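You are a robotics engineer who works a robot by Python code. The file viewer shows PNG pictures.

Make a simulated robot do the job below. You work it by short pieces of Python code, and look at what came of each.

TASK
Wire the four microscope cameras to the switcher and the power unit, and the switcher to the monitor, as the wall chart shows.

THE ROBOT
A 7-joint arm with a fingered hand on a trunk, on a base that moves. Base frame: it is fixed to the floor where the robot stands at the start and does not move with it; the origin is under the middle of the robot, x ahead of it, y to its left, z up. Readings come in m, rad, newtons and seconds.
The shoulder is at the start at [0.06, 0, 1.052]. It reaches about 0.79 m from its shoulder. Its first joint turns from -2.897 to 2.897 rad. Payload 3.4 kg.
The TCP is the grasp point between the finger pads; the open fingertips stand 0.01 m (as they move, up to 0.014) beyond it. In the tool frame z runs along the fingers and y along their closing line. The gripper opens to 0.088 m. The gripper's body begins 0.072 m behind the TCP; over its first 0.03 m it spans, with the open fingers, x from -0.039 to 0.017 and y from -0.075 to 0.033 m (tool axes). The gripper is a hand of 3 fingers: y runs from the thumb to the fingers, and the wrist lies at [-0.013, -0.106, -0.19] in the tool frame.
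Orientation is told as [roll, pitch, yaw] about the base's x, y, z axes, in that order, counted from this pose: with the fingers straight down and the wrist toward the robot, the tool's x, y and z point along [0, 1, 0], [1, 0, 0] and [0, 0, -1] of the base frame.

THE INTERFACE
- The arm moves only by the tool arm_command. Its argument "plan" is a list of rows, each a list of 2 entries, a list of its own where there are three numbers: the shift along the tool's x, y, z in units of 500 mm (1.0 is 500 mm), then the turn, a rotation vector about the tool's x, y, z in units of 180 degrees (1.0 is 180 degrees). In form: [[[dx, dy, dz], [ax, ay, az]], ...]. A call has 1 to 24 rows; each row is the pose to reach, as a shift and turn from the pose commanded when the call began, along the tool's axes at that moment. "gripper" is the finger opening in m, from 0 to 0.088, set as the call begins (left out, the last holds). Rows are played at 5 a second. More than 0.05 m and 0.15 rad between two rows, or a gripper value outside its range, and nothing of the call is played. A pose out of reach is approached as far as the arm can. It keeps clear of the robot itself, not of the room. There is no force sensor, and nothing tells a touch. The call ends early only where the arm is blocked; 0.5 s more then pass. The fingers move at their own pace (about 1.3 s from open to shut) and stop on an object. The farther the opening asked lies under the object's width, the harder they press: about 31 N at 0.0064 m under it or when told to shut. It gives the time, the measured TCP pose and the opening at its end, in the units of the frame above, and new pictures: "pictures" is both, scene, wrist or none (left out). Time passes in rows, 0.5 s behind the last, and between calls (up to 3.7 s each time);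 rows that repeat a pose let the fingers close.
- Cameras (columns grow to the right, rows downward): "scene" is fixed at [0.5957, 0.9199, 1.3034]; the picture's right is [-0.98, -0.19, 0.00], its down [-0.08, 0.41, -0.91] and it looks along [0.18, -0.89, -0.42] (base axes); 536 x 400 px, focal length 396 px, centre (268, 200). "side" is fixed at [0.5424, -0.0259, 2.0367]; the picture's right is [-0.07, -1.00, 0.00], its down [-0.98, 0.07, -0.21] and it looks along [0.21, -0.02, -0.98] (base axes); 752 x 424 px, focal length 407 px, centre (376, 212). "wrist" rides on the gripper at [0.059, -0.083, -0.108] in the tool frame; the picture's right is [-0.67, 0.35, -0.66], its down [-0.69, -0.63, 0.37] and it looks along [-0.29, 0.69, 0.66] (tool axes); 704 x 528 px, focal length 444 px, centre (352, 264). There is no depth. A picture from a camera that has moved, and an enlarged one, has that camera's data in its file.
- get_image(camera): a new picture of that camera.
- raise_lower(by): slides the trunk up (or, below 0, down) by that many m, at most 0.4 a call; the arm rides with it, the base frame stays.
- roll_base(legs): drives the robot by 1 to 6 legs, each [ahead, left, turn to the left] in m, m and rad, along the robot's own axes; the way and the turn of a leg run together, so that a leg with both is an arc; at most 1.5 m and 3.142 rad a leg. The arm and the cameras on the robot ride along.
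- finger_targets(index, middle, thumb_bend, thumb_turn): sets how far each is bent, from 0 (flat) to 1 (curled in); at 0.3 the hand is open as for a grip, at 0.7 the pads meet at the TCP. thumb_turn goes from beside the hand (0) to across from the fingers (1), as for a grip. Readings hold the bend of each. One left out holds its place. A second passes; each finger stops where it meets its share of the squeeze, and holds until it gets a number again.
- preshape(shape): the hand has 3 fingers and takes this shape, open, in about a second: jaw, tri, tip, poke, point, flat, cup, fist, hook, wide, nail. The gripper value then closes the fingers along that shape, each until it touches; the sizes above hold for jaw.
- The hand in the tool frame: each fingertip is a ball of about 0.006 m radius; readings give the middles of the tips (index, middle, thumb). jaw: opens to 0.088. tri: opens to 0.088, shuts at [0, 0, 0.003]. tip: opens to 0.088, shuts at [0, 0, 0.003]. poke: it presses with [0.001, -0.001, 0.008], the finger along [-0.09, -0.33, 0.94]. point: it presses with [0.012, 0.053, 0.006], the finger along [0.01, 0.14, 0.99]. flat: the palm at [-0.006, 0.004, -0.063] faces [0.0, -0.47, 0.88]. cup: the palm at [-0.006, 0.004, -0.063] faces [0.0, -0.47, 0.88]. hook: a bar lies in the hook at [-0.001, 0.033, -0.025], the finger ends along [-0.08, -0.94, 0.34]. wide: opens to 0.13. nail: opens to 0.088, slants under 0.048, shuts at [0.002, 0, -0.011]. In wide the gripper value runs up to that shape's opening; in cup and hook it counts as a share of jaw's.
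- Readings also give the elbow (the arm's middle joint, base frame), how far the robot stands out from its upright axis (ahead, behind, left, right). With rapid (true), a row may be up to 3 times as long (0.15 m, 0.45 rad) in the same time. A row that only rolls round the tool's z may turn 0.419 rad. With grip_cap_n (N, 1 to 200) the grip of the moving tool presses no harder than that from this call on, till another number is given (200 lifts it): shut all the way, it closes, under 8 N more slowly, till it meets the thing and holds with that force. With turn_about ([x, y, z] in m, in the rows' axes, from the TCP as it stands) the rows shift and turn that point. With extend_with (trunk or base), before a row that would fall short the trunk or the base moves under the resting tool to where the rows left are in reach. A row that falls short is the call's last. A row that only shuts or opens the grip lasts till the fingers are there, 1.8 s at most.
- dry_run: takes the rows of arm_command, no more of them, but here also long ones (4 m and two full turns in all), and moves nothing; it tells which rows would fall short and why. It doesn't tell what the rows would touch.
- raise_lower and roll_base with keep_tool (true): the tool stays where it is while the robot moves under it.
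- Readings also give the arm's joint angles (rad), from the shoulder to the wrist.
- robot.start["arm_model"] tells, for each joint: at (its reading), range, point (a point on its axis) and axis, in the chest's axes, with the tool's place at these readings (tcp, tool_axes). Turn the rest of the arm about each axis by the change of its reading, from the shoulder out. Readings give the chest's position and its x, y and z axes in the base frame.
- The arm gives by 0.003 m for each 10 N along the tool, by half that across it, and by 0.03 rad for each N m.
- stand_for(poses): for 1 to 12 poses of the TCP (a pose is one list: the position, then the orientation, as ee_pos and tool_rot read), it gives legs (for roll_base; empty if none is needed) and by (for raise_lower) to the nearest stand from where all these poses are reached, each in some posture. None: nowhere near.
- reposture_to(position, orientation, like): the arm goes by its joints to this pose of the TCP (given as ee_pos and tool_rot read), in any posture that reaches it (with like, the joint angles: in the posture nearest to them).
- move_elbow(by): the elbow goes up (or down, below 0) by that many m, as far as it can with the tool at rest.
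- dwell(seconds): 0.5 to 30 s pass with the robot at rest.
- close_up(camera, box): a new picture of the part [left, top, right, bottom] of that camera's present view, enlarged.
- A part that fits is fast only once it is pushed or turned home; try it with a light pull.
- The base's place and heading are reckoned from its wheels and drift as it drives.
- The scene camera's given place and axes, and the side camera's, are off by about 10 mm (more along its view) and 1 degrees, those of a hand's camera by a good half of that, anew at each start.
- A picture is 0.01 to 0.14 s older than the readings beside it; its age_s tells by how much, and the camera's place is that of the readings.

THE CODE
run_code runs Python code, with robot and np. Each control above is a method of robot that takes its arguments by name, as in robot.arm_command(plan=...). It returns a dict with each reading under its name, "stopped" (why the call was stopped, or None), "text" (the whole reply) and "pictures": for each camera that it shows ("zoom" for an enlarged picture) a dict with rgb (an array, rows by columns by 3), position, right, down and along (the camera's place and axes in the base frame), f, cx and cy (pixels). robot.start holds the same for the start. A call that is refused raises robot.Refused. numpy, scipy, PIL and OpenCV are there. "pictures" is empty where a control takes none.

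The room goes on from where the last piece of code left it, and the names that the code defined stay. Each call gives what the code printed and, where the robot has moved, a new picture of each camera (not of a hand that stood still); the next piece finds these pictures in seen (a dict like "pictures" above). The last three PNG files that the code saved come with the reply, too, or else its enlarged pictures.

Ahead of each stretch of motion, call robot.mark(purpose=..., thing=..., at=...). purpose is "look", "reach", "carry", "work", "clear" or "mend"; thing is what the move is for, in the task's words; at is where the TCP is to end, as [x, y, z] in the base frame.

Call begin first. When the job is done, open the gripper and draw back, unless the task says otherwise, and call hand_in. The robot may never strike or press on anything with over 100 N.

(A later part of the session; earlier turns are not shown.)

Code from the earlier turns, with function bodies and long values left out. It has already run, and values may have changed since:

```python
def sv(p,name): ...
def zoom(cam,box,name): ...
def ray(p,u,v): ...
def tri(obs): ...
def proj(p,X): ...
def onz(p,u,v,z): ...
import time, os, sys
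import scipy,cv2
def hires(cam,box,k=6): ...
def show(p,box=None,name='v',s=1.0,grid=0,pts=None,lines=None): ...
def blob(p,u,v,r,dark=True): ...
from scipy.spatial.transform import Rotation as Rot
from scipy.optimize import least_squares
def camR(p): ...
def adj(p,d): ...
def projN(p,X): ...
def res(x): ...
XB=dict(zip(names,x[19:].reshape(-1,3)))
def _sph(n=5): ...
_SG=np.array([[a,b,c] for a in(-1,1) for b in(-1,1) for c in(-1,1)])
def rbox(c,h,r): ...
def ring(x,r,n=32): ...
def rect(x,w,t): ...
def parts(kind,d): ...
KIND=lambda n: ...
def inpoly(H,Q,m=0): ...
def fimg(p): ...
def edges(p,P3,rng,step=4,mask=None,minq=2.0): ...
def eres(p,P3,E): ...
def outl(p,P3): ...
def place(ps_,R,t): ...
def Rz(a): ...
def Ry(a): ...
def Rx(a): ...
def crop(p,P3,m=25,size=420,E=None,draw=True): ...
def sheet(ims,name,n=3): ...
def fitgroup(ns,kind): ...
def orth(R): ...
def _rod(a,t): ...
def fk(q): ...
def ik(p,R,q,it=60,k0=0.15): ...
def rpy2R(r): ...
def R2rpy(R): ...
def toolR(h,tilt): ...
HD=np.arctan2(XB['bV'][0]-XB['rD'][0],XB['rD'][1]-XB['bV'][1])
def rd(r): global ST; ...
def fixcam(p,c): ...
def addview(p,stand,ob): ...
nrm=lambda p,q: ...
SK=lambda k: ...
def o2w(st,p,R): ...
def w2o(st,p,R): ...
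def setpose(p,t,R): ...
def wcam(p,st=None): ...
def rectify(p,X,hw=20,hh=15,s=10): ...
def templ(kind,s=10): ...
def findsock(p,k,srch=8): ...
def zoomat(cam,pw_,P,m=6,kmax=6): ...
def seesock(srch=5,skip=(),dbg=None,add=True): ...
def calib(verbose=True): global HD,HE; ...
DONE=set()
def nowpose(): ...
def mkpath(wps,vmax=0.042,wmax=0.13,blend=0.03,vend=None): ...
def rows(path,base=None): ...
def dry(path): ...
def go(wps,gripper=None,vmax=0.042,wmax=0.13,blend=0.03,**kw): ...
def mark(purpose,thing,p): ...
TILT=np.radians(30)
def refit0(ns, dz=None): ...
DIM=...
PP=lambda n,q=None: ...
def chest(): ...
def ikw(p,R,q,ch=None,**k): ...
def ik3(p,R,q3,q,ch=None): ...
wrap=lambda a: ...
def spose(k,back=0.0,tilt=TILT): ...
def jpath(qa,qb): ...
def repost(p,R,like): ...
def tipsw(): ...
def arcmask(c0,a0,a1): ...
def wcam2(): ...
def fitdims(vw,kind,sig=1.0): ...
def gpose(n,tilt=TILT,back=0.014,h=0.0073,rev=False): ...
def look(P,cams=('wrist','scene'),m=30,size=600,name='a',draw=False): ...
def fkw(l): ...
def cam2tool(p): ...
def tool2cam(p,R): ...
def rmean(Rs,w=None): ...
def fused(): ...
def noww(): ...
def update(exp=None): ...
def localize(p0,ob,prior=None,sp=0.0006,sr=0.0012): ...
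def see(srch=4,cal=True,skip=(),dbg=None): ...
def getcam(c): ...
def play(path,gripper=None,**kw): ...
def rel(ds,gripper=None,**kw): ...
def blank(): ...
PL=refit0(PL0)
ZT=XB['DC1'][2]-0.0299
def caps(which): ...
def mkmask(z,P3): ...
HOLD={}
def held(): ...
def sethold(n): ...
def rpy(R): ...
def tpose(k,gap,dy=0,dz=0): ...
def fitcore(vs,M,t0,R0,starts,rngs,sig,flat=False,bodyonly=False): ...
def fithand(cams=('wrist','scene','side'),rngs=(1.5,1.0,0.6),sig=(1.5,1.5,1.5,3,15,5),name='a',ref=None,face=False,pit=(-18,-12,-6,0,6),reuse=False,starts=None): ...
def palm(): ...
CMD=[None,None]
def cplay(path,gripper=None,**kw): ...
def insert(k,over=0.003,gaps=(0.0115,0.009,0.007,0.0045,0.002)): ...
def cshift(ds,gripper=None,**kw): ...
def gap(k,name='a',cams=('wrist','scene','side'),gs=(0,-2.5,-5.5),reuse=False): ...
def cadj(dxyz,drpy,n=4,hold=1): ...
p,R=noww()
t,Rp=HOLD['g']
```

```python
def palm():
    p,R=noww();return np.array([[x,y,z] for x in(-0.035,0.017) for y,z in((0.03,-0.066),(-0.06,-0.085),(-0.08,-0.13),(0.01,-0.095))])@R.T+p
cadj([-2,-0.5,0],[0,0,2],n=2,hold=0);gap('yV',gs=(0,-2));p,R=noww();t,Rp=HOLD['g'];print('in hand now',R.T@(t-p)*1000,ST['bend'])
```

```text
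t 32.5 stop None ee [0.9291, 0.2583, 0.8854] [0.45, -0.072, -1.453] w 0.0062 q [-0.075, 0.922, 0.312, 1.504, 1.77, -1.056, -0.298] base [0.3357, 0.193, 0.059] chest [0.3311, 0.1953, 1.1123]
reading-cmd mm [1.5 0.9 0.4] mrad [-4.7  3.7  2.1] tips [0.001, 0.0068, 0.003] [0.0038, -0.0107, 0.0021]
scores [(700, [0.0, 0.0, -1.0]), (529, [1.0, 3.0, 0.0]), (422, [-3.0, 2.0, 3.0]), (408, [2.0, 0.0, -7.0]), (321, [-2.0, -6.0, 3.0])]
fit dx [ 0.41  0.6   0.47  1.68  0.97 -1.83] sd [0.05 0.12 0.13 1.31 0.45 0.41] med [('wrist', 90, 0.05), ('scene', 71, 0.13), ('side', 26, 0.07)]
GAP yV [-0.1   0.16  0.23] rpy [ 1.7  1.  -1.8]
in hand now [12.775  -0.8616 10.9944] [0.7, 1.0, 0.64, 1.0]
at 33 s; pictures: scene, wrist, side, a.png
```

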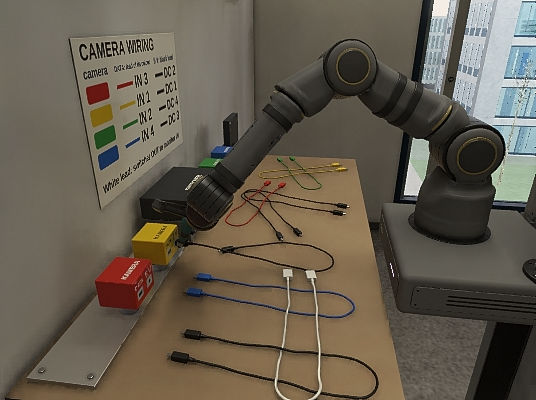

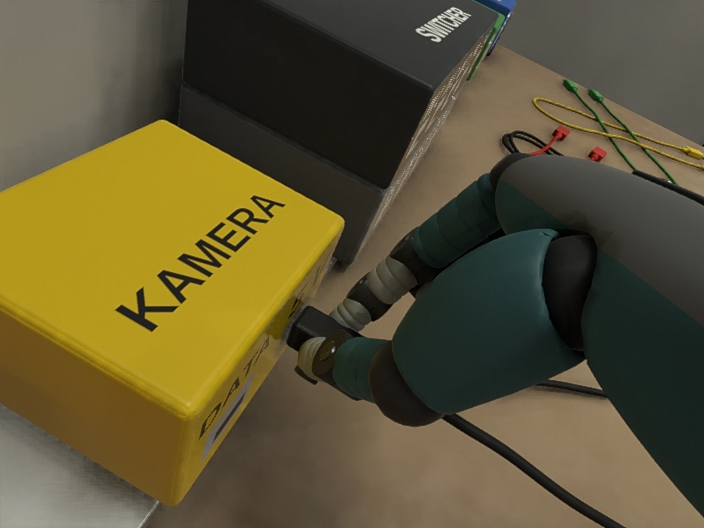

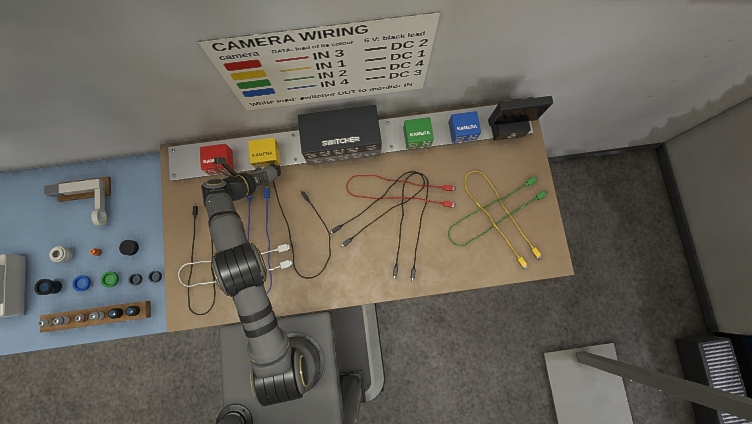

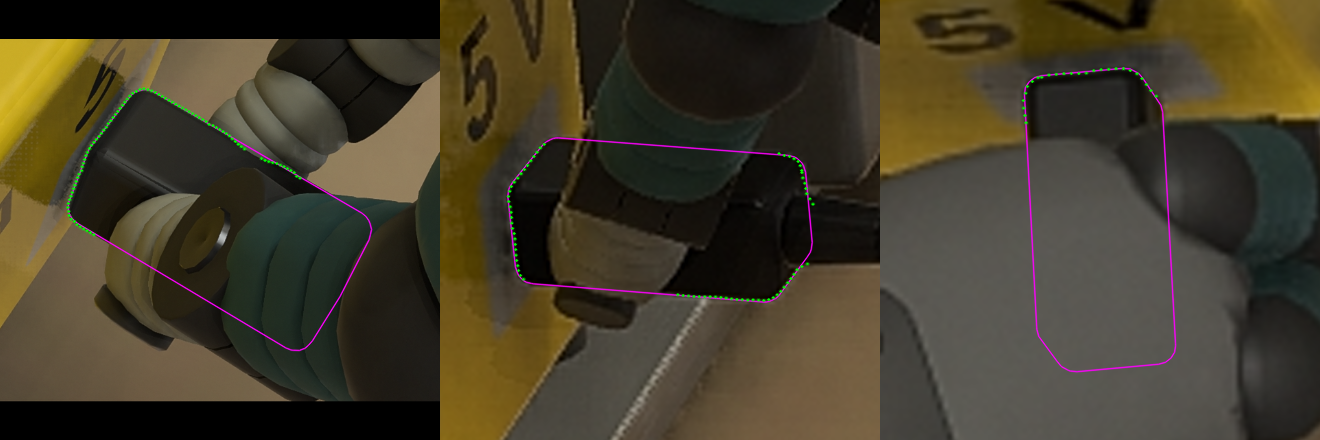

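```python
src9=r'''
def ortho(p,c,hw,z,s=2):
    a,b=np.meshgrid((np.arange(int(2*hw*s))+0.5)/s-hw,(np.arange(int(2*hw*s))+0.5)/s-hw)
    P=np.stack([c[0]-b/1000,c[1]-a/1000,np.full(a.shape,z)],-1);u=(projN(p,P)-0.5).astype(np.float32)
    return cv2.remap(p['rgb'],u[...,0],u[...,1],cv2.INTER_LINEAR,borderMode=cv2.BORDER_REPLICATE)
def cmask(im,n):
    f=im.astype(np.float32);r,g,b=f[...,0],f[...,1],f[...,2];v=f.max(2);c=n[0]
    if c=='R': return (r>1.9*g)&(r>70)
    if c=='G': return (g>1.2*r)&(g>1.15*b)
    if c=='U': return (b>1.4*r)&(b>60)
    if c=='Y': return (b<0.45*g)&(g>0.65*r)&(r>90)
    if c=='W': return (b>0.82*r)&(v>150)
    return (v-f.min(2)<18)&(v<115)
def coarse(n,c,hw=40,cam='side'):
    kind=KIND(n);W=DIM[kind][1];p=getcam(cam);z=ZT+DIM[kind][2]/2000+0.001
    zz=zoomat(cam,p,np.array([[c[0]+a,c[1]+b,z] for a in(-1,1) for b in(-1,1)])*0+np.array([[c[0]+a*(hw+30)/1000,c[1]+b*(hw+30)/1000,z] for a in(-1,1) for b in(-1,1)]),1)
    im=ortho(zz,c,hw+30,z);m=cmask(im,n).astype(np.float32);best=[]
    a,b=np.meshgrid((np.arange(120)+0.5)/2-30,(np.arange(120)+0.5)/2-30)
    for h in np.radians(np.arange(0,360,3)):
        x=-b*np.cos(h)-a*np.sin(h);y=b*np.sin(h)-a*np.cos(h)
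        body=(abs(x)<14)&(abs(y)<W/2);boot=(x<-14)&(x>-24)&(abs(y)<3);ring=(x>-24)&(x<20)&(abs(y)<W/2+5)&~body&~boot&~((x>0)&(abs(y)<3)&(kind=='dc'))
        T=(body+2.0*boot-0.8*ring-1.5*((x>25)&(x<29)&(abs(y)<3))).astype(np.float32);r=cv2.matchTemplate(m,T,cv2.TM_CCORR);_,s,_,(u,v)=cv2.minMaxLoc(r)
        best.append((s/(body+2.0*boot).sum(),c[0]-((v+60)/2-hw-30)/1000,c[1]-((u+60)/2-hw-30)/1000,wrap(h)))
    s,x,y,h=max(best);PL[n]=np.array([x+0.014*np.cos(h),y+0.014*np.sin(h),ZT+DIM[kind][2]/2000,h]);print('coarse',n,round(s,2),PL[n],np.degrees(h).round())
    return im
def fittable(n,cams=('side','scene'),name='b',free=False):
    kind=KIND(n);M=parts(kind,DIM[kind]);t0,R0=PL[n][:3].copy(),Rz(PL[n][3]);t0[2]=ZT+DIM[kind][2]/2000+0.0001;vs=[]
    for c in cams:
        z=zoomat(c,getcam(c),np.concatenate(place(M,R0,t0)),8);k=z['f']/np.linalg.norm(t0-z['position'])/1000;vs.append((c,z,k,None))
    t,R,Q,Es=fitcore(vs,M,t0,R0,[[0,0,0,0,0,0],[1,0,0,0,0,3],[-1,0,0,0,0,-3]],(1.8,1.0,0.6),(3,3,0.15,0.3,0.3,6) if not free else (3,3,3,20,10,6))
    PL[n]=np.r_[t,np.arctan2(R[1,0],R[0,0])];print(n,PL[n],'heading',np.degrees(PL[n][3]).round(1),rpy(R));PLR[n]=R
    if name: sheet([crop(z,Q,8*k,320,E) for (c,z,k,m),E in zip(vs,Es)],name,len(vs))
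PLR={}
def locate(n,uv=None,hw=22,cams=('side','scene'),name='b'):
    c=PL[n][:3]-Rz(PL[n][3])@[0.014,0,0] if uv is None else onz(getcam('side'),uv[0],uv[1],ZT+0.006)
    coarse(n,c,hw);fittable(n,cams,name)
def release(w=None):
    w=w or (DIM[HOLD['kind']][1]/1000+0.016)
    cplay([(CMD[0],CMD[1])],gripper=w);update()
BACK=0.016
def gpose(n,tilt=TILT,back=BACK,h=0.0070,rev=False):
    a=PL[n][3];R=toolR(a,tilt) if not rev else toolR(a+np.pi,-tilt)
    c=PL[n][:3]-Rz(a)@[back,0,0];c[2]=ZT+h
    return c-R@[0,-0.0015,0.0036],R
def grip(n):
    r=rel([[0,0,0]]*2,gripper=0.0);sethold(n);print('tips',r['fingertips'],(HOLD['t']*1000).round(1))
def insert(k,over=0.0062,lat=0.003,yaw=-5,dz=-0.0005):
    CMD[0],CMD[1]=noww();t0,_=held();g0=-(Rz(-HD)@(t0-XB[k]))[0];path=[];c=np.array([-BACK,0,0])
    gs=[g0-(g0-0.0125)*0.5,0.0125,0.0105,0.008,0.0055,0.003,0.0,-0.003,-over,-over]
    for i,g in enumerate(gs):
        s=np.clip((0.0053-g)/0.009,0,1);Q=Rz(HD+np.radians(yaw)*s);R=Q@HOLD['R'].T;f=XB[k]+Rz(HD)@(c+[-g,lat*s,dz*s])-Q@c;p=f-R@HOLD['t']
        if i==0: p=0.3*CMD[0]+0.7*p;R=rmean([CMD[1],R],[0.3,0.7])
        path.append((p,R))
    return cplay(path)
'''
open('tab.py','w').write(src9);exec(src9)
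DONE.add('yV');locate('B2')
```

```text
coarse B2 0.95 [0.8607 0.1771 0.8248 0.576 ] 33.0
scores [(1280, [0.0, 0.0, -1.0]), (1280, [0.0, 0.0, -1.0]), (1264, [0.0, -0.0, -0.0])]
fit dx [ 0.03 -0.1  -0.23  0.01  0.03 -0.9 ] sd [0.08 0.06 0.07 0.3  0.2  0.23] med [('side', 133, 0.07), ('scene', 158, 0.07)]
B2 [0.8609 0.1768 0.8246 0.5602] heading 32.1 [ 0.   0.  28.7]
at 33 s; pictures: b.png
```

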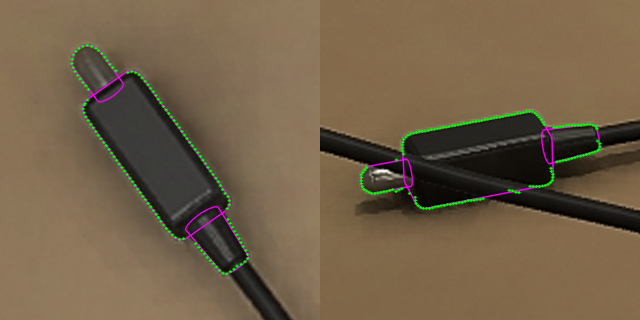

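```python
def leave(): 
    p,R=noww();return (p+Rz(HD)@[-0.022,0,0.022],R)
def reach(n,thing,via=(),tilt=TILT,rev=False,run=True,hov=0.035,**kw):
    pg,Rg=gpose(n,tilt,rev=rev);a=PL[n][3]
    path=mkpath(list(via)+[(pg+Rz(a)@[-0.004,0,hov],Rg),(pg,Rg)],vmax=0.036,blend=0.025,**kw)
    # a slow last stretch
    if np.linalg.norm(path[-2][0]-pg)>0.005: path=path[:-1]+[(pg+0.4*(path[-2][0]-pg),Rg),(pg,Rg)]
    d=dry(path);print(len(path),d)
    if run and d.startswith('every'):
        mark('reach',thing,pg);play(path,gripper=DIM[KIND(n)][1]/1000+0.017);return True
def carry(k,thing,via=(),g=0.017,lift=0.035,run=True,vmax=0.03):
    p,R=noww();pt,Rt=tpose(k,g)
    path=mkpath([(p+[0,0,lift],R)]+list(via)+[(pt+Rz(HD)@[-0.018,0,0.004],Rt),(pt,Rt)],vmax=vmax,blend=0.025);d=dry(path);print(len(path),d)
    if run and d.startswith('every'):
        mark('carry',thing,tpose(k,0)[0]);play(path);return True
mark('clear','black lead',leave()[0]);release()
if reach('B2','black lead',[leave()]):
    grip('B2')
    if carry('DC1','black lead to DC 1',lift=0.025): see();fithand(ref='DC1',pit=(-12,-6,0))
```

```text
t 34.0 stop None ee [0.9277, 0.2557, 0.8851] [0.45, -0.072, -1.453] w 0.0301 q [-0.075, 0.92, 0.312, 1.508, 1.77, -1.058, -0.297] base [0.3357, 0.193, 0.059] chest [0.3306, 0.195, 1.1123]
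reading-cmd mm [ 0.3 -0.   0.2] mrad [-5.6  4.5  0.7] tips [-0.0004, 0.0201, 0.0027] [0.0004, -0.0213, 0.0022]
8 every row is in reach
fingertips at the last pose, as now bent (base frame): [[0.866, 0.156, 0.827], [0.83, 0.161, 0.86], [0.843, 0.191, 0.828]]
t 36.0 stop None ee [0.8519, 0.1722, 0.8303] [0.525, 0.002, -1.007] w 0.0305 q [0.234, 0.761, 0.194, 2.133, 0.644, -0.648, 0.405] base [0.3357, 0.193, 0.059] chest [0.3302, 0.1947, 1.1124]
reading-expected mm [-1.5 -1.4  1. ] mrad [ 2.  -0.6 -3.2]
t 37.7 stop None ee [0.852, 0.1724, 0.8298] [0.525, 0.002, -1.007] w 0.0074 q [0.234, 0.763, 0.195, 2.133, 0.644, -0.648, 0.405] base [0.3357, 0.193, 0.059] chest [0.3303, 0.1947, 1.1123]
reading-expected mm [ 0.1  0.2 -0.6] mrad [0.  0.6 0.1]
tips [[0.0008, 0.0068, 0.003], [-0.0069, -0.004, -0.0415], [0.0001, -0.0105, 0.0017]] [14.5 -1.4 14.3]
7 every row is in reach
fingertips at the last pose, as now bent (base frame): [[0.923, 0.119, 0.852], [0.89, 0.128, 0.889], [0.92, 0.137, 0.852]]
t 40.2 stop None ee [0.9183, 0.1269, 0.8532] [0.528, 0.002, -1.505] w 0.0079 q [0.127, 0.873, 0.157, 1.719, 1.524, -0.731, -0.052] base [0.3357, 0.193, 0.059] chest [0.3306, 0.1947, 1.1124]
reading-expected mm [ 0.8  1.1 -1.6] mrad [ 0.1 -2.6  3. ]
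IN1(-0.2,1.5|0.93,1.19) IN2(0.2,1.6|0.93,1.19) IN3(0.6,1.5|0.93,1.20) DC1(-0.2,2.2|0.93,1.12) DC2(0.2,2.1|0.96,1.14)
loc d [ 0.33 -0.02 -0.35 -0.69 -0.03  0.56] chi2 1.7/10
scores [(247, [1.0, -8.0, 3.0]), (158, [1.0, -14.0, 6.0]), (152, [0.0, 0.0, -1.0])]
fit dx [ 1.3  -1.92 -0.74 -0.03 -7.72  2.62] sd [0.08 0.18 0.19 2.56 0.56 0.54] med [('wrist', 41, 0.13), ('scene', 51, 0.25), ('side', 15, 0.17)]
in hand [16.1 -0.1 13.9] plug rpy [-0.3 -7.9  2.8]
front rel socket (in,left,up) mm [-14.74  -0.38  -0.67] tip [-5.54  0.07  0.6 ]
at 41 s; pictures: scene, wrist, side, a.png
```

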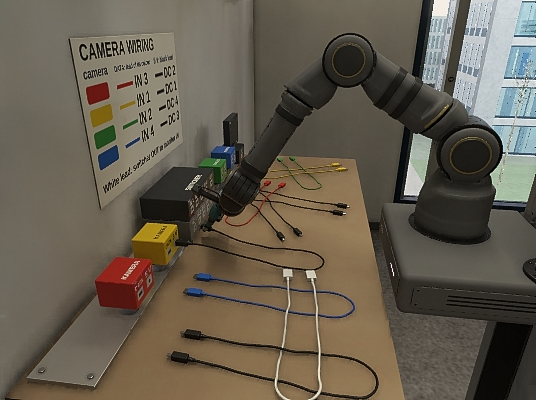

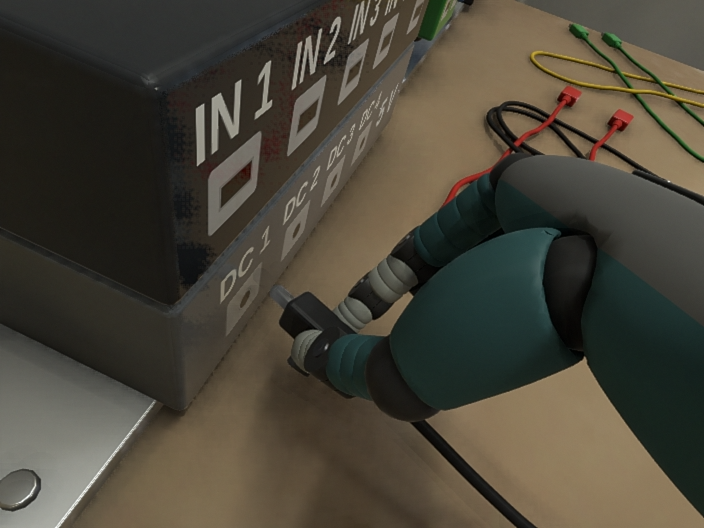

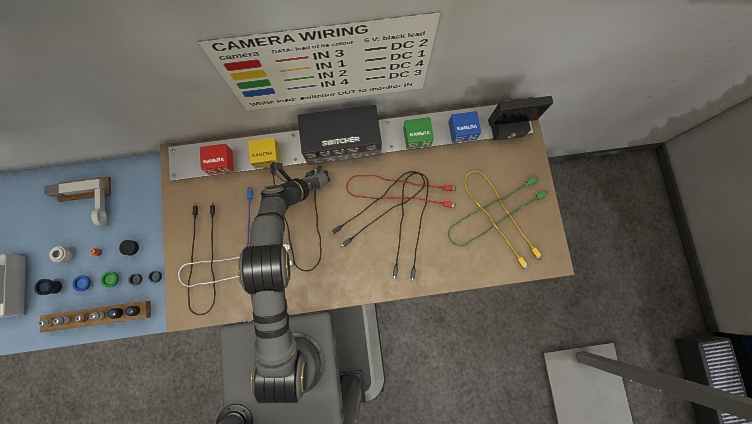

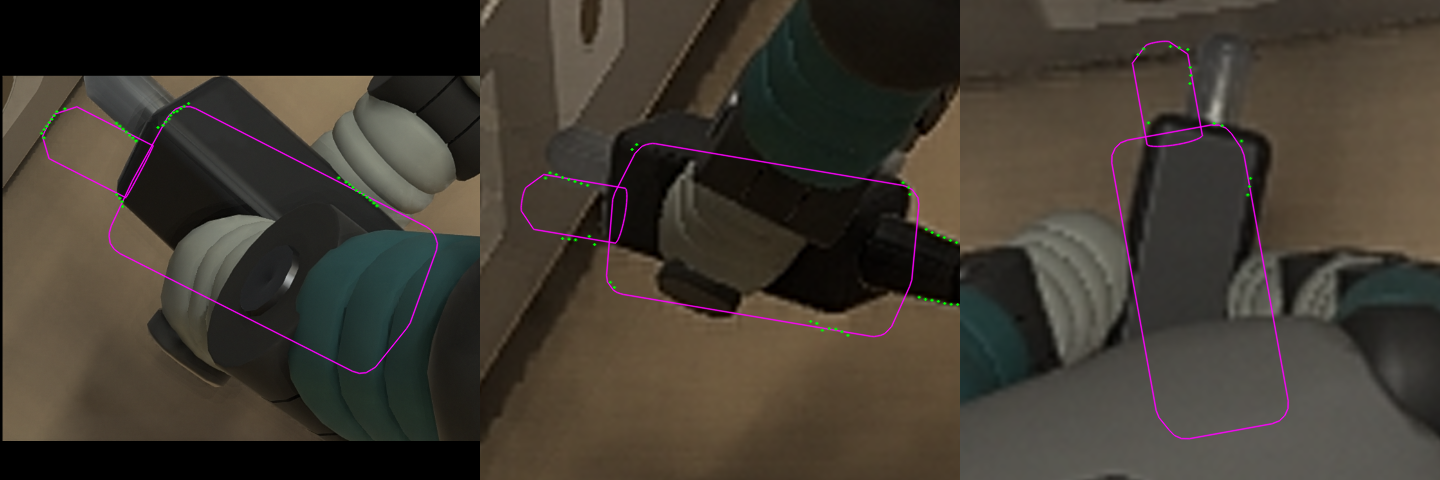

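```python
src10=r'''
def gradimg(z,k):
    im=cv2.GaussianBlur(z['rgb'].astype(np.float32),(0,0),max(1.0,0.12*k));gx=cv2.Sobel(im,cv2.CV_32F,1,0);gy=cv2.Sobel(im,cv2.CV_32F,0,1)
    a=(gx*gx).sum(2);b=(gx*gy).sum(2);c=(gy*gy).sum(2);mag=np.sqrt(a+c);th=0.5*np.arctan2(2*b,a-c)
    s=max(1.0,0.12*k);e=cv2.Canny((np.take_along_axis(gx,np.abs(gx+0).__pow__(2).__add__(gy*gy).argmax(2)[...,None],2)[...,0]*8).astype(np.int16),(np.take_along_axis(gy,(gx*gx+gy*gy).argmax(2)[...,None],2)[...,0]*8).astype(np.int16),8*14/s,8*28/s,L2gradient=True)>0
    D=[]
    for j in range(12):
        d=abs((th-j*np.pi/12+np.pi/2)%np.pi-np.pi/2)<np.radians(16);D.append(cv2.distanceTransform((~(e&d)).astype(np.uint8),cv2.DIST_L2,3)/k)
    return np.array(D)
def lite(kind):
    L,W,T,r,l,w,t,c,cy,cz,b,r1,r2=np.array(DIM[kind])/1000;S=np.array([[1,0,0],[0,1,0],[0,0,1],[.577,.577,.577]])
    body=np.array([-L/2,0,0])+(_SG[:,None,:]*((np.array([L/2,W/2,T/2])-r)+r*S[None])).reshape(-1,3)
    tg=np.r_[ring(0,w/2,10),ring(l-c,w/2,10),ring(l,w/2-cy,10)] if kind=='dc' else np.r_[rect(0,w,t),rect(l-c,w,t),rect(l,w-2*cy,t-2*cz)]
    return [body,tg]
def chamfer(vs,Ds,Ms,Q,tau=1.2):
    tot=0
    for (c,z,k,m),D,mk in zip(vs,Ds,Ms):
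        hs=[cv2.convexHull(projN(z,P).astype(np.float32))[:,0] for P in Q]
        for i,V in enumerate(hs):
            V2=np.roll(V,-1,0);ln=np.linalg.norm(V2-V,axis=1)+1e-9;cs=np.r_[0,np.cumsum(ln)];s=np.arange(0,cs[-1],k*0.8);j=np.clip(np.searchsorted(cs,s,side='right')-1,0,len(V)-1)
            T=(V2-V)[j]/ln[j,None];X=V[j]+T*(s-cs[j])[:,None];o=np.round((np.arctan2(T[:,1],T[:,0])+np.pi/2)/(np.pi/12)).astype(int)%12
            u=X.astype(int);ok=(u[:,0]>=0)&(u[:,1]>=0)&(u[:,0]<D.shape[2])&(u[:,1]<D.shape[1]);u=u[ok];o=o[ok];w=mk[u[:,1],u[:,0]]
            tot+=(w*(np.maximum(0,1-D[o,u[:,1],u[:,0]]/tau)-0.3)).sum()*(1.5 if c=='wrist' else 1)*(1.5 if i else 1)
    return tot
def search(vs,M,t0,R0,sd,n=260,it=9,piv=np.array([-0.014,0,0]),seed=0,keep=3):
    Ds=[gradimg(z,k) for c,z,k,m in vs];Ms=[]
    for c,z,k,m in vs:
        h,w=z['rgb'].shape[:2];G=np.stack(np.meshgrid(np.arange(0,w,4)+2.,np.arange(0,h,4)+2.),-1)
        Ms.append(np.ones((h,w)) if m is None else cv2.resize(m(G.reshape(-1,2)).reshape(G.shape[:2]).astype(np.float32),(w,h),interpolation=cv2.INTER_NEAREST))
    sd=np.array(sd,float);outs=[]
    def sc(x,tau): R=R0@Rot.from_rotvec(np.radians(x[3:])).as_matrix();return chamfer(vs,Ds,Ms,place(M,R,t0+R0@(piv+x[:3]/1000)-R@piv),tau)-0.5*((x/sd)**2).sum()
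    for rep in range(keep):
        rg=np.random.default_rng(seed+rep);mu=np.zeros(6);C=np.diag(sd**2)
        for i in range(it):
            X=rg.multivariate_normal(mu,C,n*(2 if i==0 else 1));tau=2.2-1.5*i/(it-1);s=np.array([sc(x,tau) for x in X]);E=X[np.argsort(-s)[:max(12,n//10)]]
            mu=E.mean(0);C=np.cov(E.T)*1.3+np.diag((sd*0.04)**2)
        outs.append(mu)
    return outs
def fithand(cams=('wrist','scene','side'),name='a',ref=None,sd=(1.5,1.2,1.2,9,9,10),reuse=False,seed=0):
    kind=HOLD['kind'];M=parts(kind,DIM[kind]);t0,R0=held();vs=[]
    for c in ([] if reuse else cams):
        z=zoomat(c,getcam(c),np.concatenate(place(M[:2],R0,t0)),26 if c=='wrist' else 6);k=z['f']/np.linalg.norm(t0-z['position'])/1000
        m=mkmask(z,caps(HOLD.get('mask',{}).get(c,'t' if c!='side' else 'ti'))+([palm()] if c=='side' else []));vs.append((c,z,k,m))
    if reuse: vs=[v for v in HOLD['vs'] if v[0] in cams]
    else: HOLD['vs']=vs
    st=search(vs,lite(kind),t0,R0,sd,seed=seed)
    t,R,Q,Es=fitcore(vs,M[:2],t0,R0,st,(0.8,0.5),np.array(sd)*1.5)
    p,Rt=noww();HOLD['t']=Rt.T@(t-p);HOLD['R']=Rt.T@R
    print('in hand',(HOLD['t']*1000).round(1),'plug rpy',rpy(R))
    if ref: print('front rel socket (in,left,up) mm',(Rz(-HD)@(t-XB[ref])*1000).round(2),'tip',(Rz(-HD)@(t+R[:,0]*0.0093-XB[ref])*1000).round(2))
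    if name: sheet([crop(z,place(M[:2],R,t),4*k,440,E) for (c,z,k,m),E in zip(vs,Es)],name,len(vs))
'''
open('srch.py','w').write(src10);exec(src10)
HOLD['t']=np.array([14.5,-1.4,14.3])/1000;HOLD['R']=toolR(0,TILT).T
t0=time.time();fithand(ref='DC1');print(time.time()-t0)
```

```text
scores [(936, [12.0, -6.0, -17.0]), (935, [12.0, -6.0, -17.0]), (928, [13.0, -6.0, -17.0])]
fit dx [  1.45  -0.72   2.85  11.92  -5.77 -17.19] sd [0.04 0.09 0.11 1.01 0.36 0.26] med [('wrist', 140, 0.04), ('scene', 73, 0.13), ('side', 45, 0.1)]
in hand [17.   3.6 11.4] plug rpy [ 12.8  -4.1 -17.7]
front rel socket (in,left,up) mm [-15.18  -4.07   2.01] tip [-6.34 -6.89  2.67]
15.482115983963013
at 41 s; pictures: a.png
```

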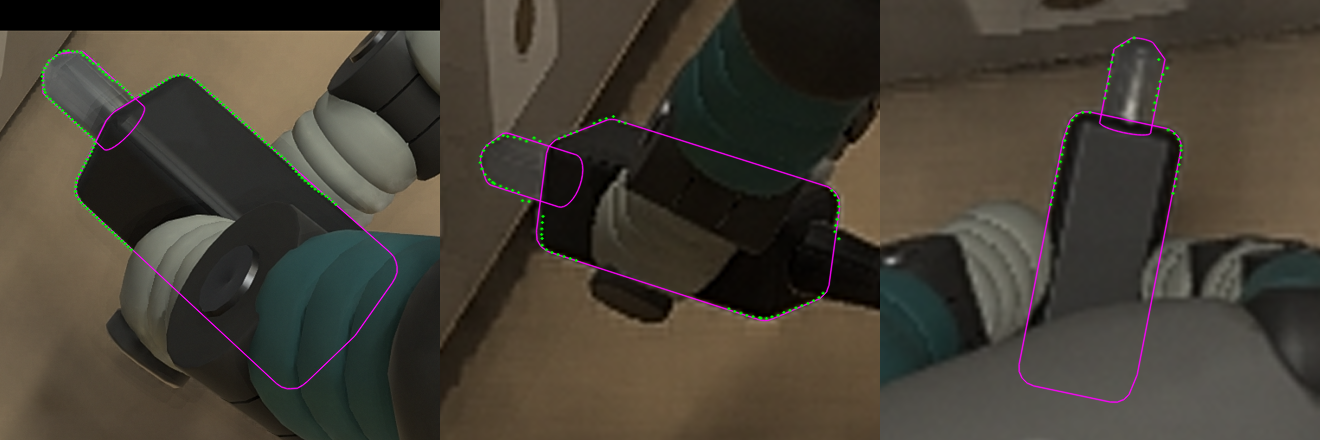

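```python
mark('mend','black lead, twisted in the pinch',noww()[0])
rel([[0,0,0]]*2,gripper=0.0,grip_cap_n=12);print(ST['fingertips'],ST['bend'])
HOLD['t']=np.array([15.5,1,13])/1000;HOLD['R']=rmean([HOLD['R'],toolR(0,TILT).T]);see(cal=False);fithand(ref='DC1')
```

```text
t 42.2 stop None ee [0.9184, 0.1269, 0.8533] [0.527, 0.002, -1.505] w 0.008 q [0.127, 0.871, 0.157, 1.719, 1.522, -0.731, -0.051] base [0.3357, 0.193, 0.059] chest [0.3306, 0.1947, 1.1124]
reading-expected mm [-0.1  0.   0.6] mrad [ 0.4 -0.4 -0.2]
[[0.0013, 0.0086, 0.0035], [-0.0067, -0.0028, -0.049], [0.0017, -0.0116, 0.0032]] [0.67, 1.0, 0.66, 1.0]
IN1(-0.2,1.2|0.93,1.17) IN2(0.1,1.2|0.93,1.19) IN3(0.4,1.1|0.93,1.18) DC1(-0.2,1.6|0.94,1.11) DC2(0.1,1.5|0.96,1.12)
loc d [ 0.03  0.03 -0.21  0.04  0.18  0.28] chi2 0.3/10
scores [(1080, [-1.0, -0.0, 3.0]), (1076, [-1.0, -0.0, 3.0]), (1068, [-1.0, -0.0, 3.0])]
fit dx [-0.52  0.19  0.3  -1.31 -0.46  3.  ] sd [0.05 0.09 0.1  1.24 0.33 0.29] med [('wrist', 160, 0.04), ('scene', 70, 0.12), ('side', 52, 0.13)]
in hand [15.4  0.  12.4] plug rpy [ 4.8 -3.4 -5.8]
front rel socket (in,left,up) mm [-16.14  -0.51   0.36] tip [-6.9  -1.45  0.91]
at 42 s; pictures: scene, wrist, side, a.png
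```

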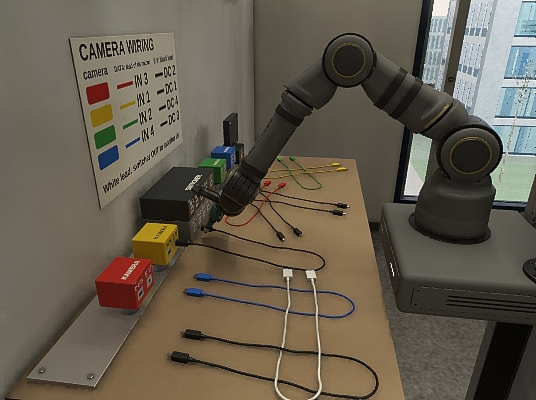

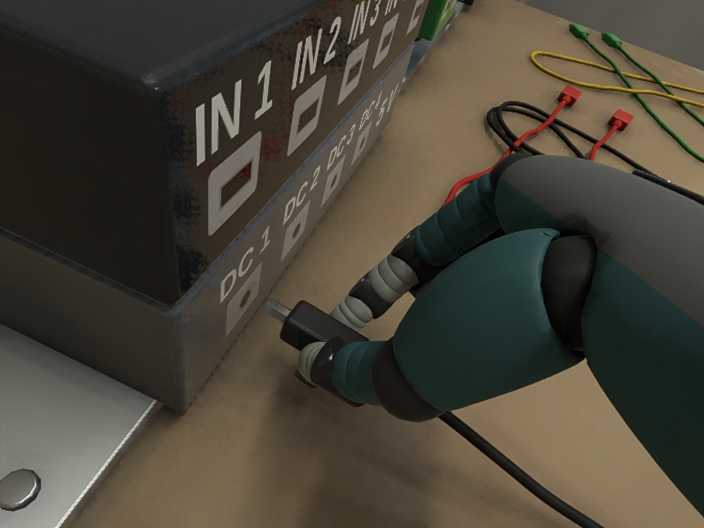

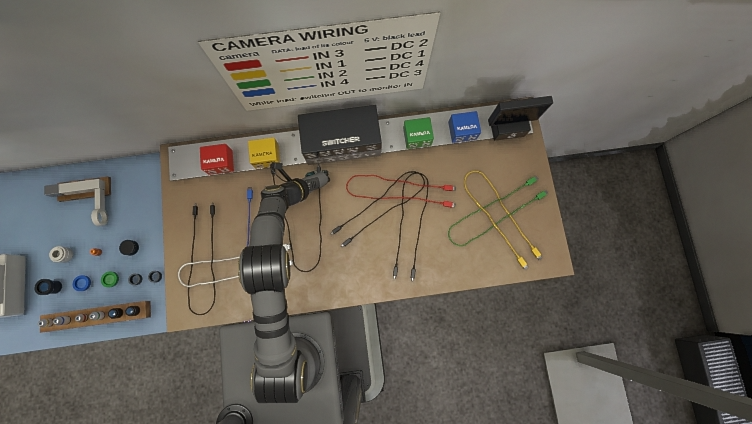

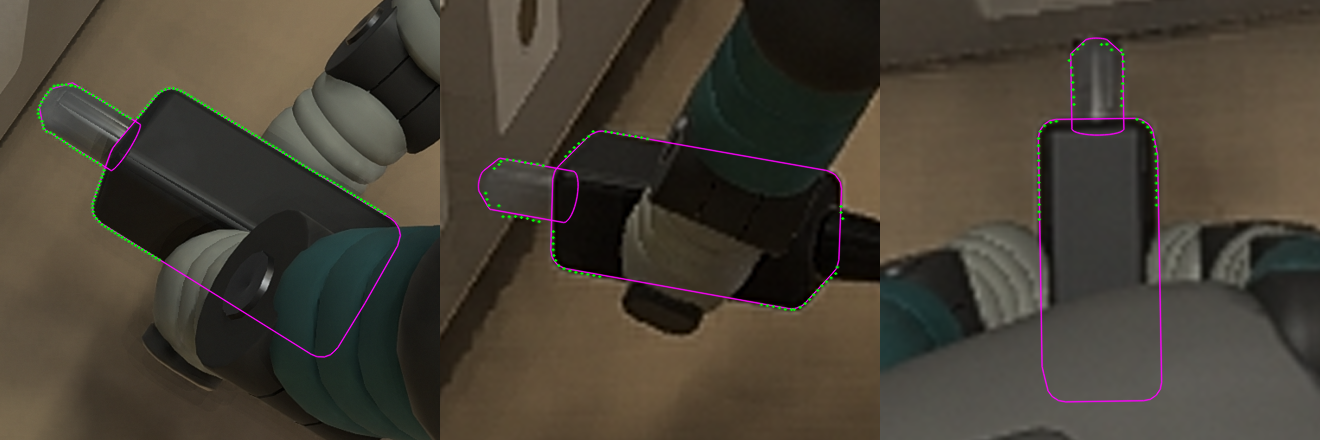

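```python
src11=r'''
def gap(k,name='a',cams=('wrist','scene','side'),sd=(2.2,1,1,4,4,4),g0=1.5):
    kind=SK(k);M=parts(kind,DIM[kind]);M=[M[0]];t0,R0=XB[k]-Rz(HD)@[g0/1000,0,0],Rz(HD);vs=[]
    for c in cams:
        z=zoomat(c,getcam(c),np.concatenate(place(M,R0,t0)),20 if c=='wrist' else 6);kk=z['f']/np.linalg.norm(t0-z['position'])/1000
        m=mkmask(z,caps(HOLD.get('mask',{}).get(c,'t' if c!='side' else 'ti'))+([palm()] if c=='side' else []));vs.append((c,z,kk,m))
    st=search(vs,lite(kind)[:1],t0,R0,sd,n=160,it=7,keep=2)+[np.array([g0-0.1,0,0,0,0,0])]
    t,R,Q,Es=fitcore(vs,M,t0,R0,st,(0.8,0.5),np.array(sd)*1.5)
    g=(Rz(-HD)@(t-XB[k])*1000).round(2);HOLD['g']=(t,R);p,Rt=noww();print('GAP',k,g,'rpy',rpy(R),'in hand',(Rt.T@(t-p)*1000).round(1),'was',(HOLD['t']*1000).round(1))
    if name: sheet([crop(z,Q,7*kk,400,E) for (c,z,kk,m),E in zip(vs,Es)],name,len(vs))
    return g
'''
open('gap.py','w').write(src11);exec(src11)
mark('work','black lead into DC 1',tpose('DC1',0)[0])
insert('DC1',over=0.0062,lat=0.0025,yaw=-4);gap('DC1')
```

```text
t 44.4 stop None ee [0.9358, 0.127, 0.8555] [0.454, -0.075, -1.474] w 0.0091 q [0.108, 0.944, 0.173, 1.571, 1.623, -0.813, -0.267] base [0.3355, 0.193, 0.057] chest [0.3308, 0.1939, 1.1128]
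reading-cmd mm [-4.9 -2.8  2.1] mrad [ 1.5  6.9 -1.9] tips [0.0021, 0.0094, 0.0033] [-0.0015, -0.0099, 0.0021]
scores [(501, [-2.0, 3.0, 3.0]), (469, [-1.0, 1.0, 5.0]), (218, [2.0, 1.0, -0.0])]
fit dx [-1.96 -2.65  0.36 -1.55  2.55  3.02] sd [0.09 0.33 0.35 3.65 0.75 0.91] med [('wrist', 118, 0.13), ('scene', 50, 0.23), ('side', 13, 0.22)]
GAP DC1 [-3.49 -1.92 -0.27] rpy [-1.5  2.6  3. ] in hand [10.3  0.2 11.9] was [15.4  0.  12.4]
at 44 s; pictures: scene, wrist, side, a.png
```

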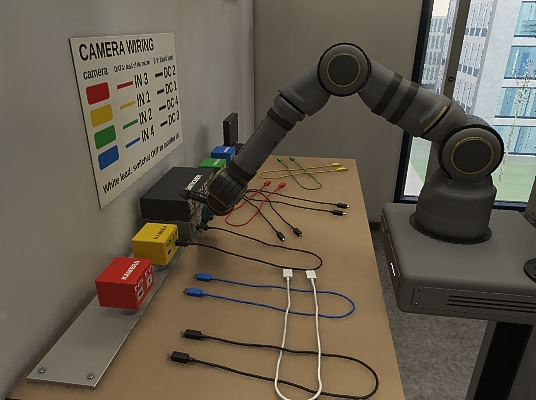

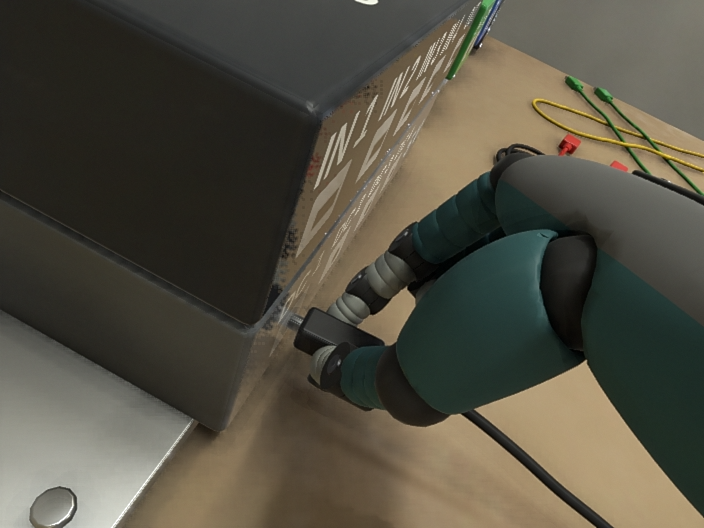

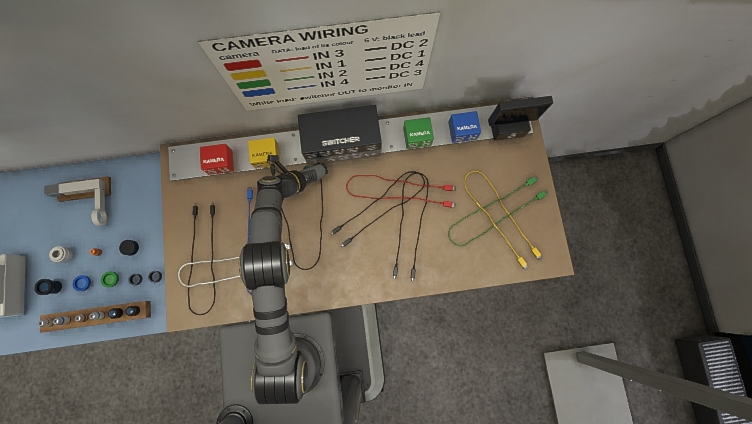

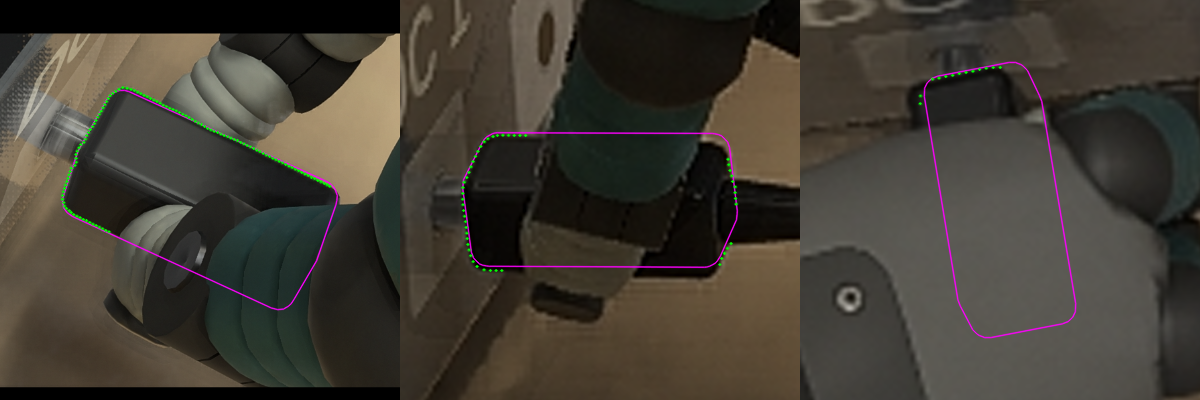

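```python
def cadj(dxyz,drpy=(0,0,0),n=3,hold=1,**kw):
    c=CMD[0]+CMD[1]@(HOLD['t']-BACK*HOLD['R'][:,0]);path=[]
    for s in list(np.arange(1,n+1)/n)+[1]*hold:
        Q=Rot.from_rotvec(Rz(HD)@np.radians(drpy)*s).as_matrix();path.append((c+Q@(CMD[0]-c)+Rz(HD)@np.array(dxyz)/1000*s,Q@CMD[1]))
    return cplay(path,**kw)
cadj([2.5,0.5,-1.0],[0,0,0],gripper=0.0,grip_cap_n=24);gap('DC1')
```

```text
t 45.3 stop None ee [0.9395, 0.1281, 0.8544] [0.46, -0.075, -1.48] w 0.008 q [0.105, 0.955, 0.175, 1.555, 1.625, -0.819, -0.265] base [0.3357, 0.193, 0.059] chest [0.3313, 0.1941, 1.1128]
reading-cmd mm [-3.3 -2.3  2.6] mrad [ 1.1  1.4 -6.2] tips [0.0006, 0.0089, 0.0034] [-0.0012, -0.0097, 0.0027]
scores [(668, [-1.0, 0.0, 0.0]), (618, [-3.0, -2.0, 3.0]), (377, [-0.0, 1.0, 2.0])]
fit dx [ 1.75 -2.59 -1.5  -2.14  1.03  0.11] sd [0.06 0.2  0.23 2.27 0.59 0.5 ] med [('wrist', 104, 0.07), ('scene', 60, 0.14), ('side', 16, 0.22)]
GAP DC1 [ 0.25 -2.57 -1.75] rpy [-2.1  1.   0.1] in hand [ 9.4  1.8 12.7] was [15.4  0.  12.4]
at 45 s; pictures: scene, wrist, side, a.png
```

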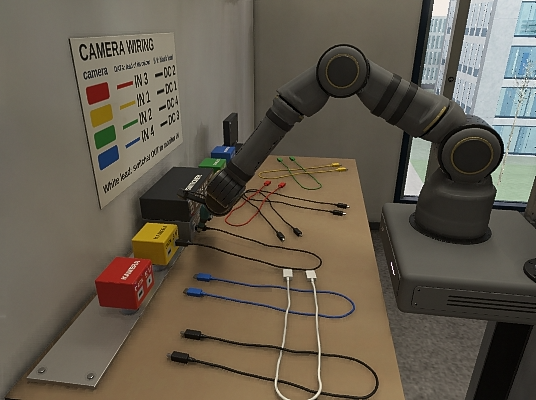

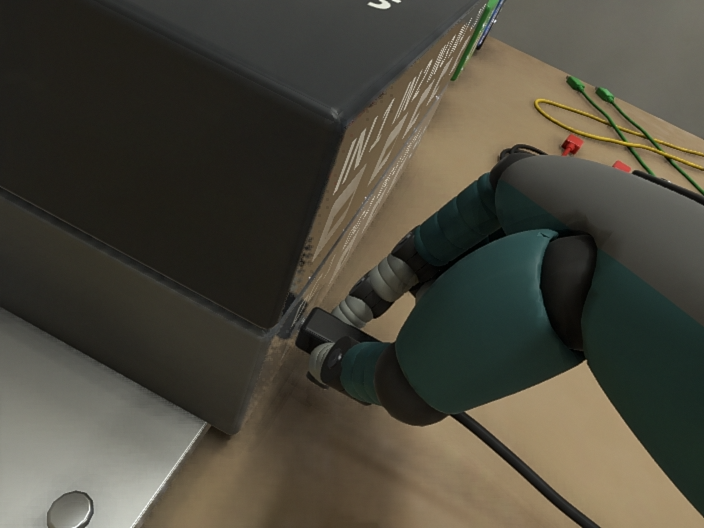

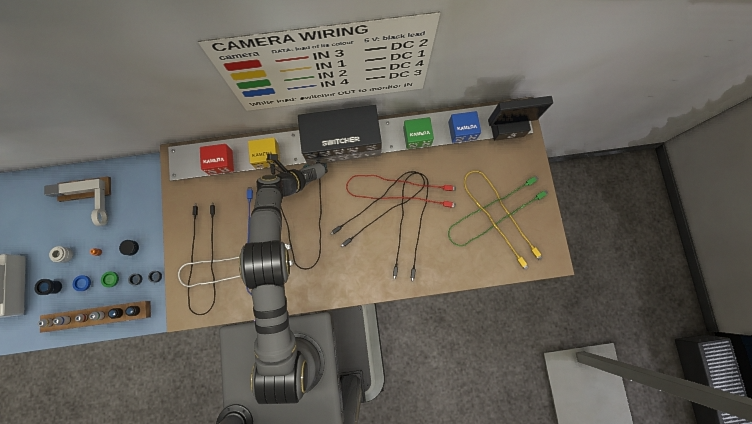

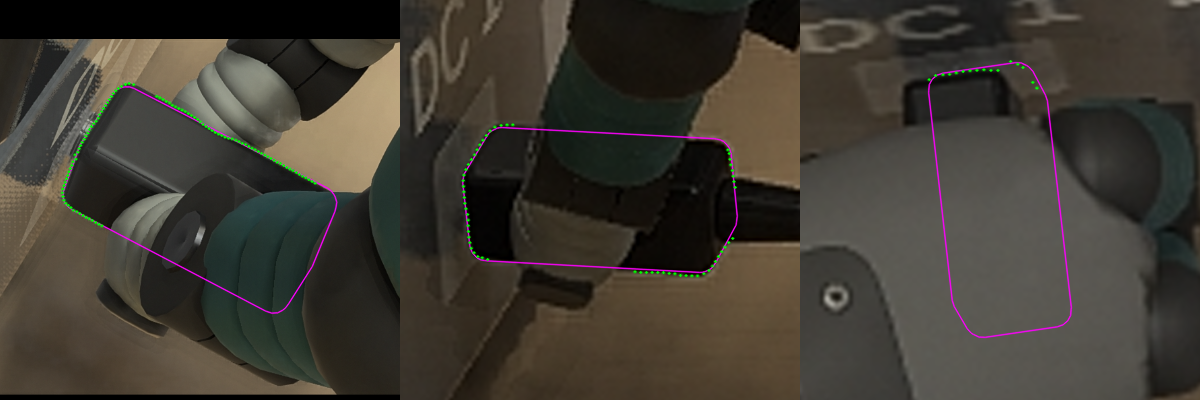

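```python
src11=r'''
def gap(k,name='a',gs=(0,1.5,3,4.5,6,9),cams=('scene','side')):
    kind=SK(k);M=parts(kind,DIM[kind]);M=[M[0],M[2]];t0,R0=XB[k],Rz(HD);vs=[]
    for c in cams:
        z=zoomat(c,getcam(c),np.concatenate(place(M,R0,t0)),8);kk=z['f']/np.linalg.norm(t0-z['position'])/1000
        m=mkmask(z,caps(HOLD.get('mask',{}).get(c,'t' if c!='side' else 'ti'))+([palm()] if c=='side' else [])) if HOLD.get('on',True) else None;vs.append((c,z,kk,m))
    def pose(x): R=R0@Rot.from_rotvec(np.radians(x[3:])).as_matrix();return t0+R0@(np.array([0.002,x[1]/1000,x[2]/1000]))-R@[0.002+x[0]/1000,0,0],R
    def P(x): t,R=pose(x);return place(M,R,t)
    out=[]
    for g in gs:
      for pt,yw in((0,0),(3,0),(-3,0),(0,5),(0,-5)):
        x=np.array([g,0,0,0,pt,yw],float)
        for mm in(1.2,0.7,0.5):
            Es=[edges(z,P(x),max(2,mm*kk),max(1.5,kk*0.4),m) for c,z,kk,m in vs]
            s=least_squares(lambda x:np.concatenate([eres(z,P(x),E)/np.hypot(0.6,0.08*kk) for (c,z,kk,m),E in zip(vs,Es)]+[x/np.array([20,0.25,0.25,3,3,3])*1.5]),x,loss='soft_l1',f_scale=1,max_nfev=5);x=s.x
        Es=[edges(z,P(x),2,max(1.5,kk*0.4),m) for c,z,kk,m in vs]
        out.append((sum((np.exp(-0.5*(eres(z,P(x),E)/0.8)**2)*np.sqrt(np.minimum(E[:,5],25))).sum() for (c,z,kk,m),E in zip(vs,Es)),x,Es))
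    out.sort(key=lambda a:-a[0]);sc,x,Es=out[0];t,R=pose(x);HOLD['g']=(t,R);p,Rt=noww()
    print('GAP',k,'%.2f'%x[0],x[1:3].round(1),'rpy',x[3:].round(1),'alts',[(int(o[0]),round(o[1][0],1)) for o in out[:6]],'in hand',(Rt.T@(t-p)*1000).round(1),'was',(HOLD['t']*1000).round(1))
    ims=[crop(z,P(x)[:1],7*kk,400,E,draw=False) for (c,z,kk,m),E in zip(vs,Es)]
    if HOLD.get('on',True):
        z=zoomat('wrist',getcam('wrist'),P(x)[0],20);ims=[crop(z,P(x)[:1],60,400,draw=False)]+ims
    if name: sheet(ims,name,len(ims))
    return x[0]
'''
open('gap.py','w').write(src11);exec(src11);t0=time.time();gap('DC1');print(time.time()-t0)
```

```text
GAP DC1 0.87 [0.  0.3] rpy [-0.9  0.4 -2.3] alts [(492, np.float64(0.9)), (487, np.float64(0.7)), (482, np.float64(0.8)), (482, np.float64(0.8)), (481, np.float64(0.8)), (473, np.float64(0.9))] in hand [ 9.5 -0.8 10.3] was [15.4  0.  12.4]
6.170151472091675
at 45 s; pictures: a.png
```

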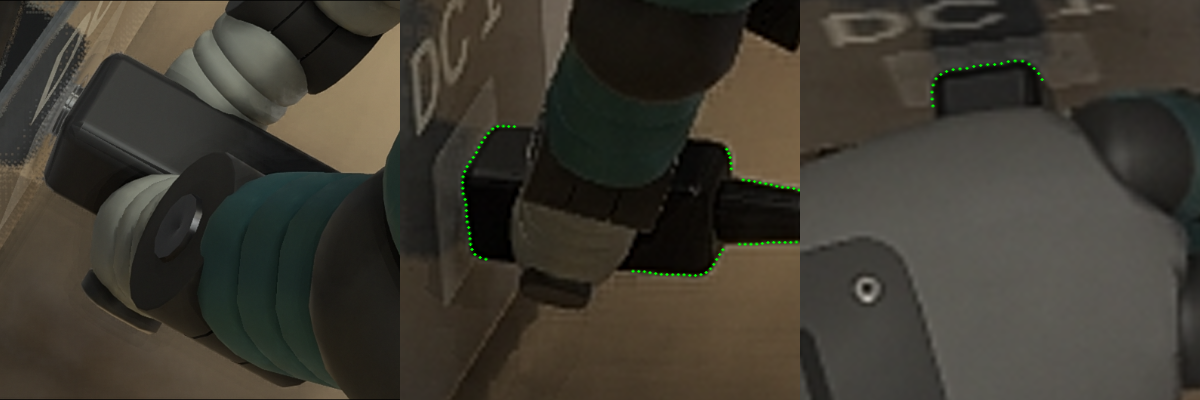

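```python
cadj([2.2,0.3,-0.3],[0,0,1],n=2,hold=0);gap('DC1',gs=(0,1.5))
```

```text
t 46.0 stop None ee [0.9407, 0.1275, 0.8528] [0.457, -0.077, -1.467] w 0.008 q [0.106, 0.958, 0.173, 1.55, 1.62, -0.813, -0.274] base [0.3357, 0.193, 0.059] chest [0.3307, 0.1941, 1.1128]
reading-cmd mm [-4.7 -2.4  2. ] mrad [ -1.5   3.3 -12.5] tips [0.0006, 0.0089, 0.0034] [-0.0012, -0.0097, 0.0027]
GAP DC1 -0.01 [-0.1  0. ] rpy [-2.   0.9 -1.5] alts [(480, np.float64(-0.0)), (472, np.float64(-0.2)), (459, np.float64(-0.3)), (274, np.float64(-0.4)), (265, np.float64(0.1)), (251, np.float64(0.9))] in hand [ 9.9 -0.4  9.7] was [15.4  0.  12.4]
at 46 s; pictures: scene, wrist, side, a.png
```

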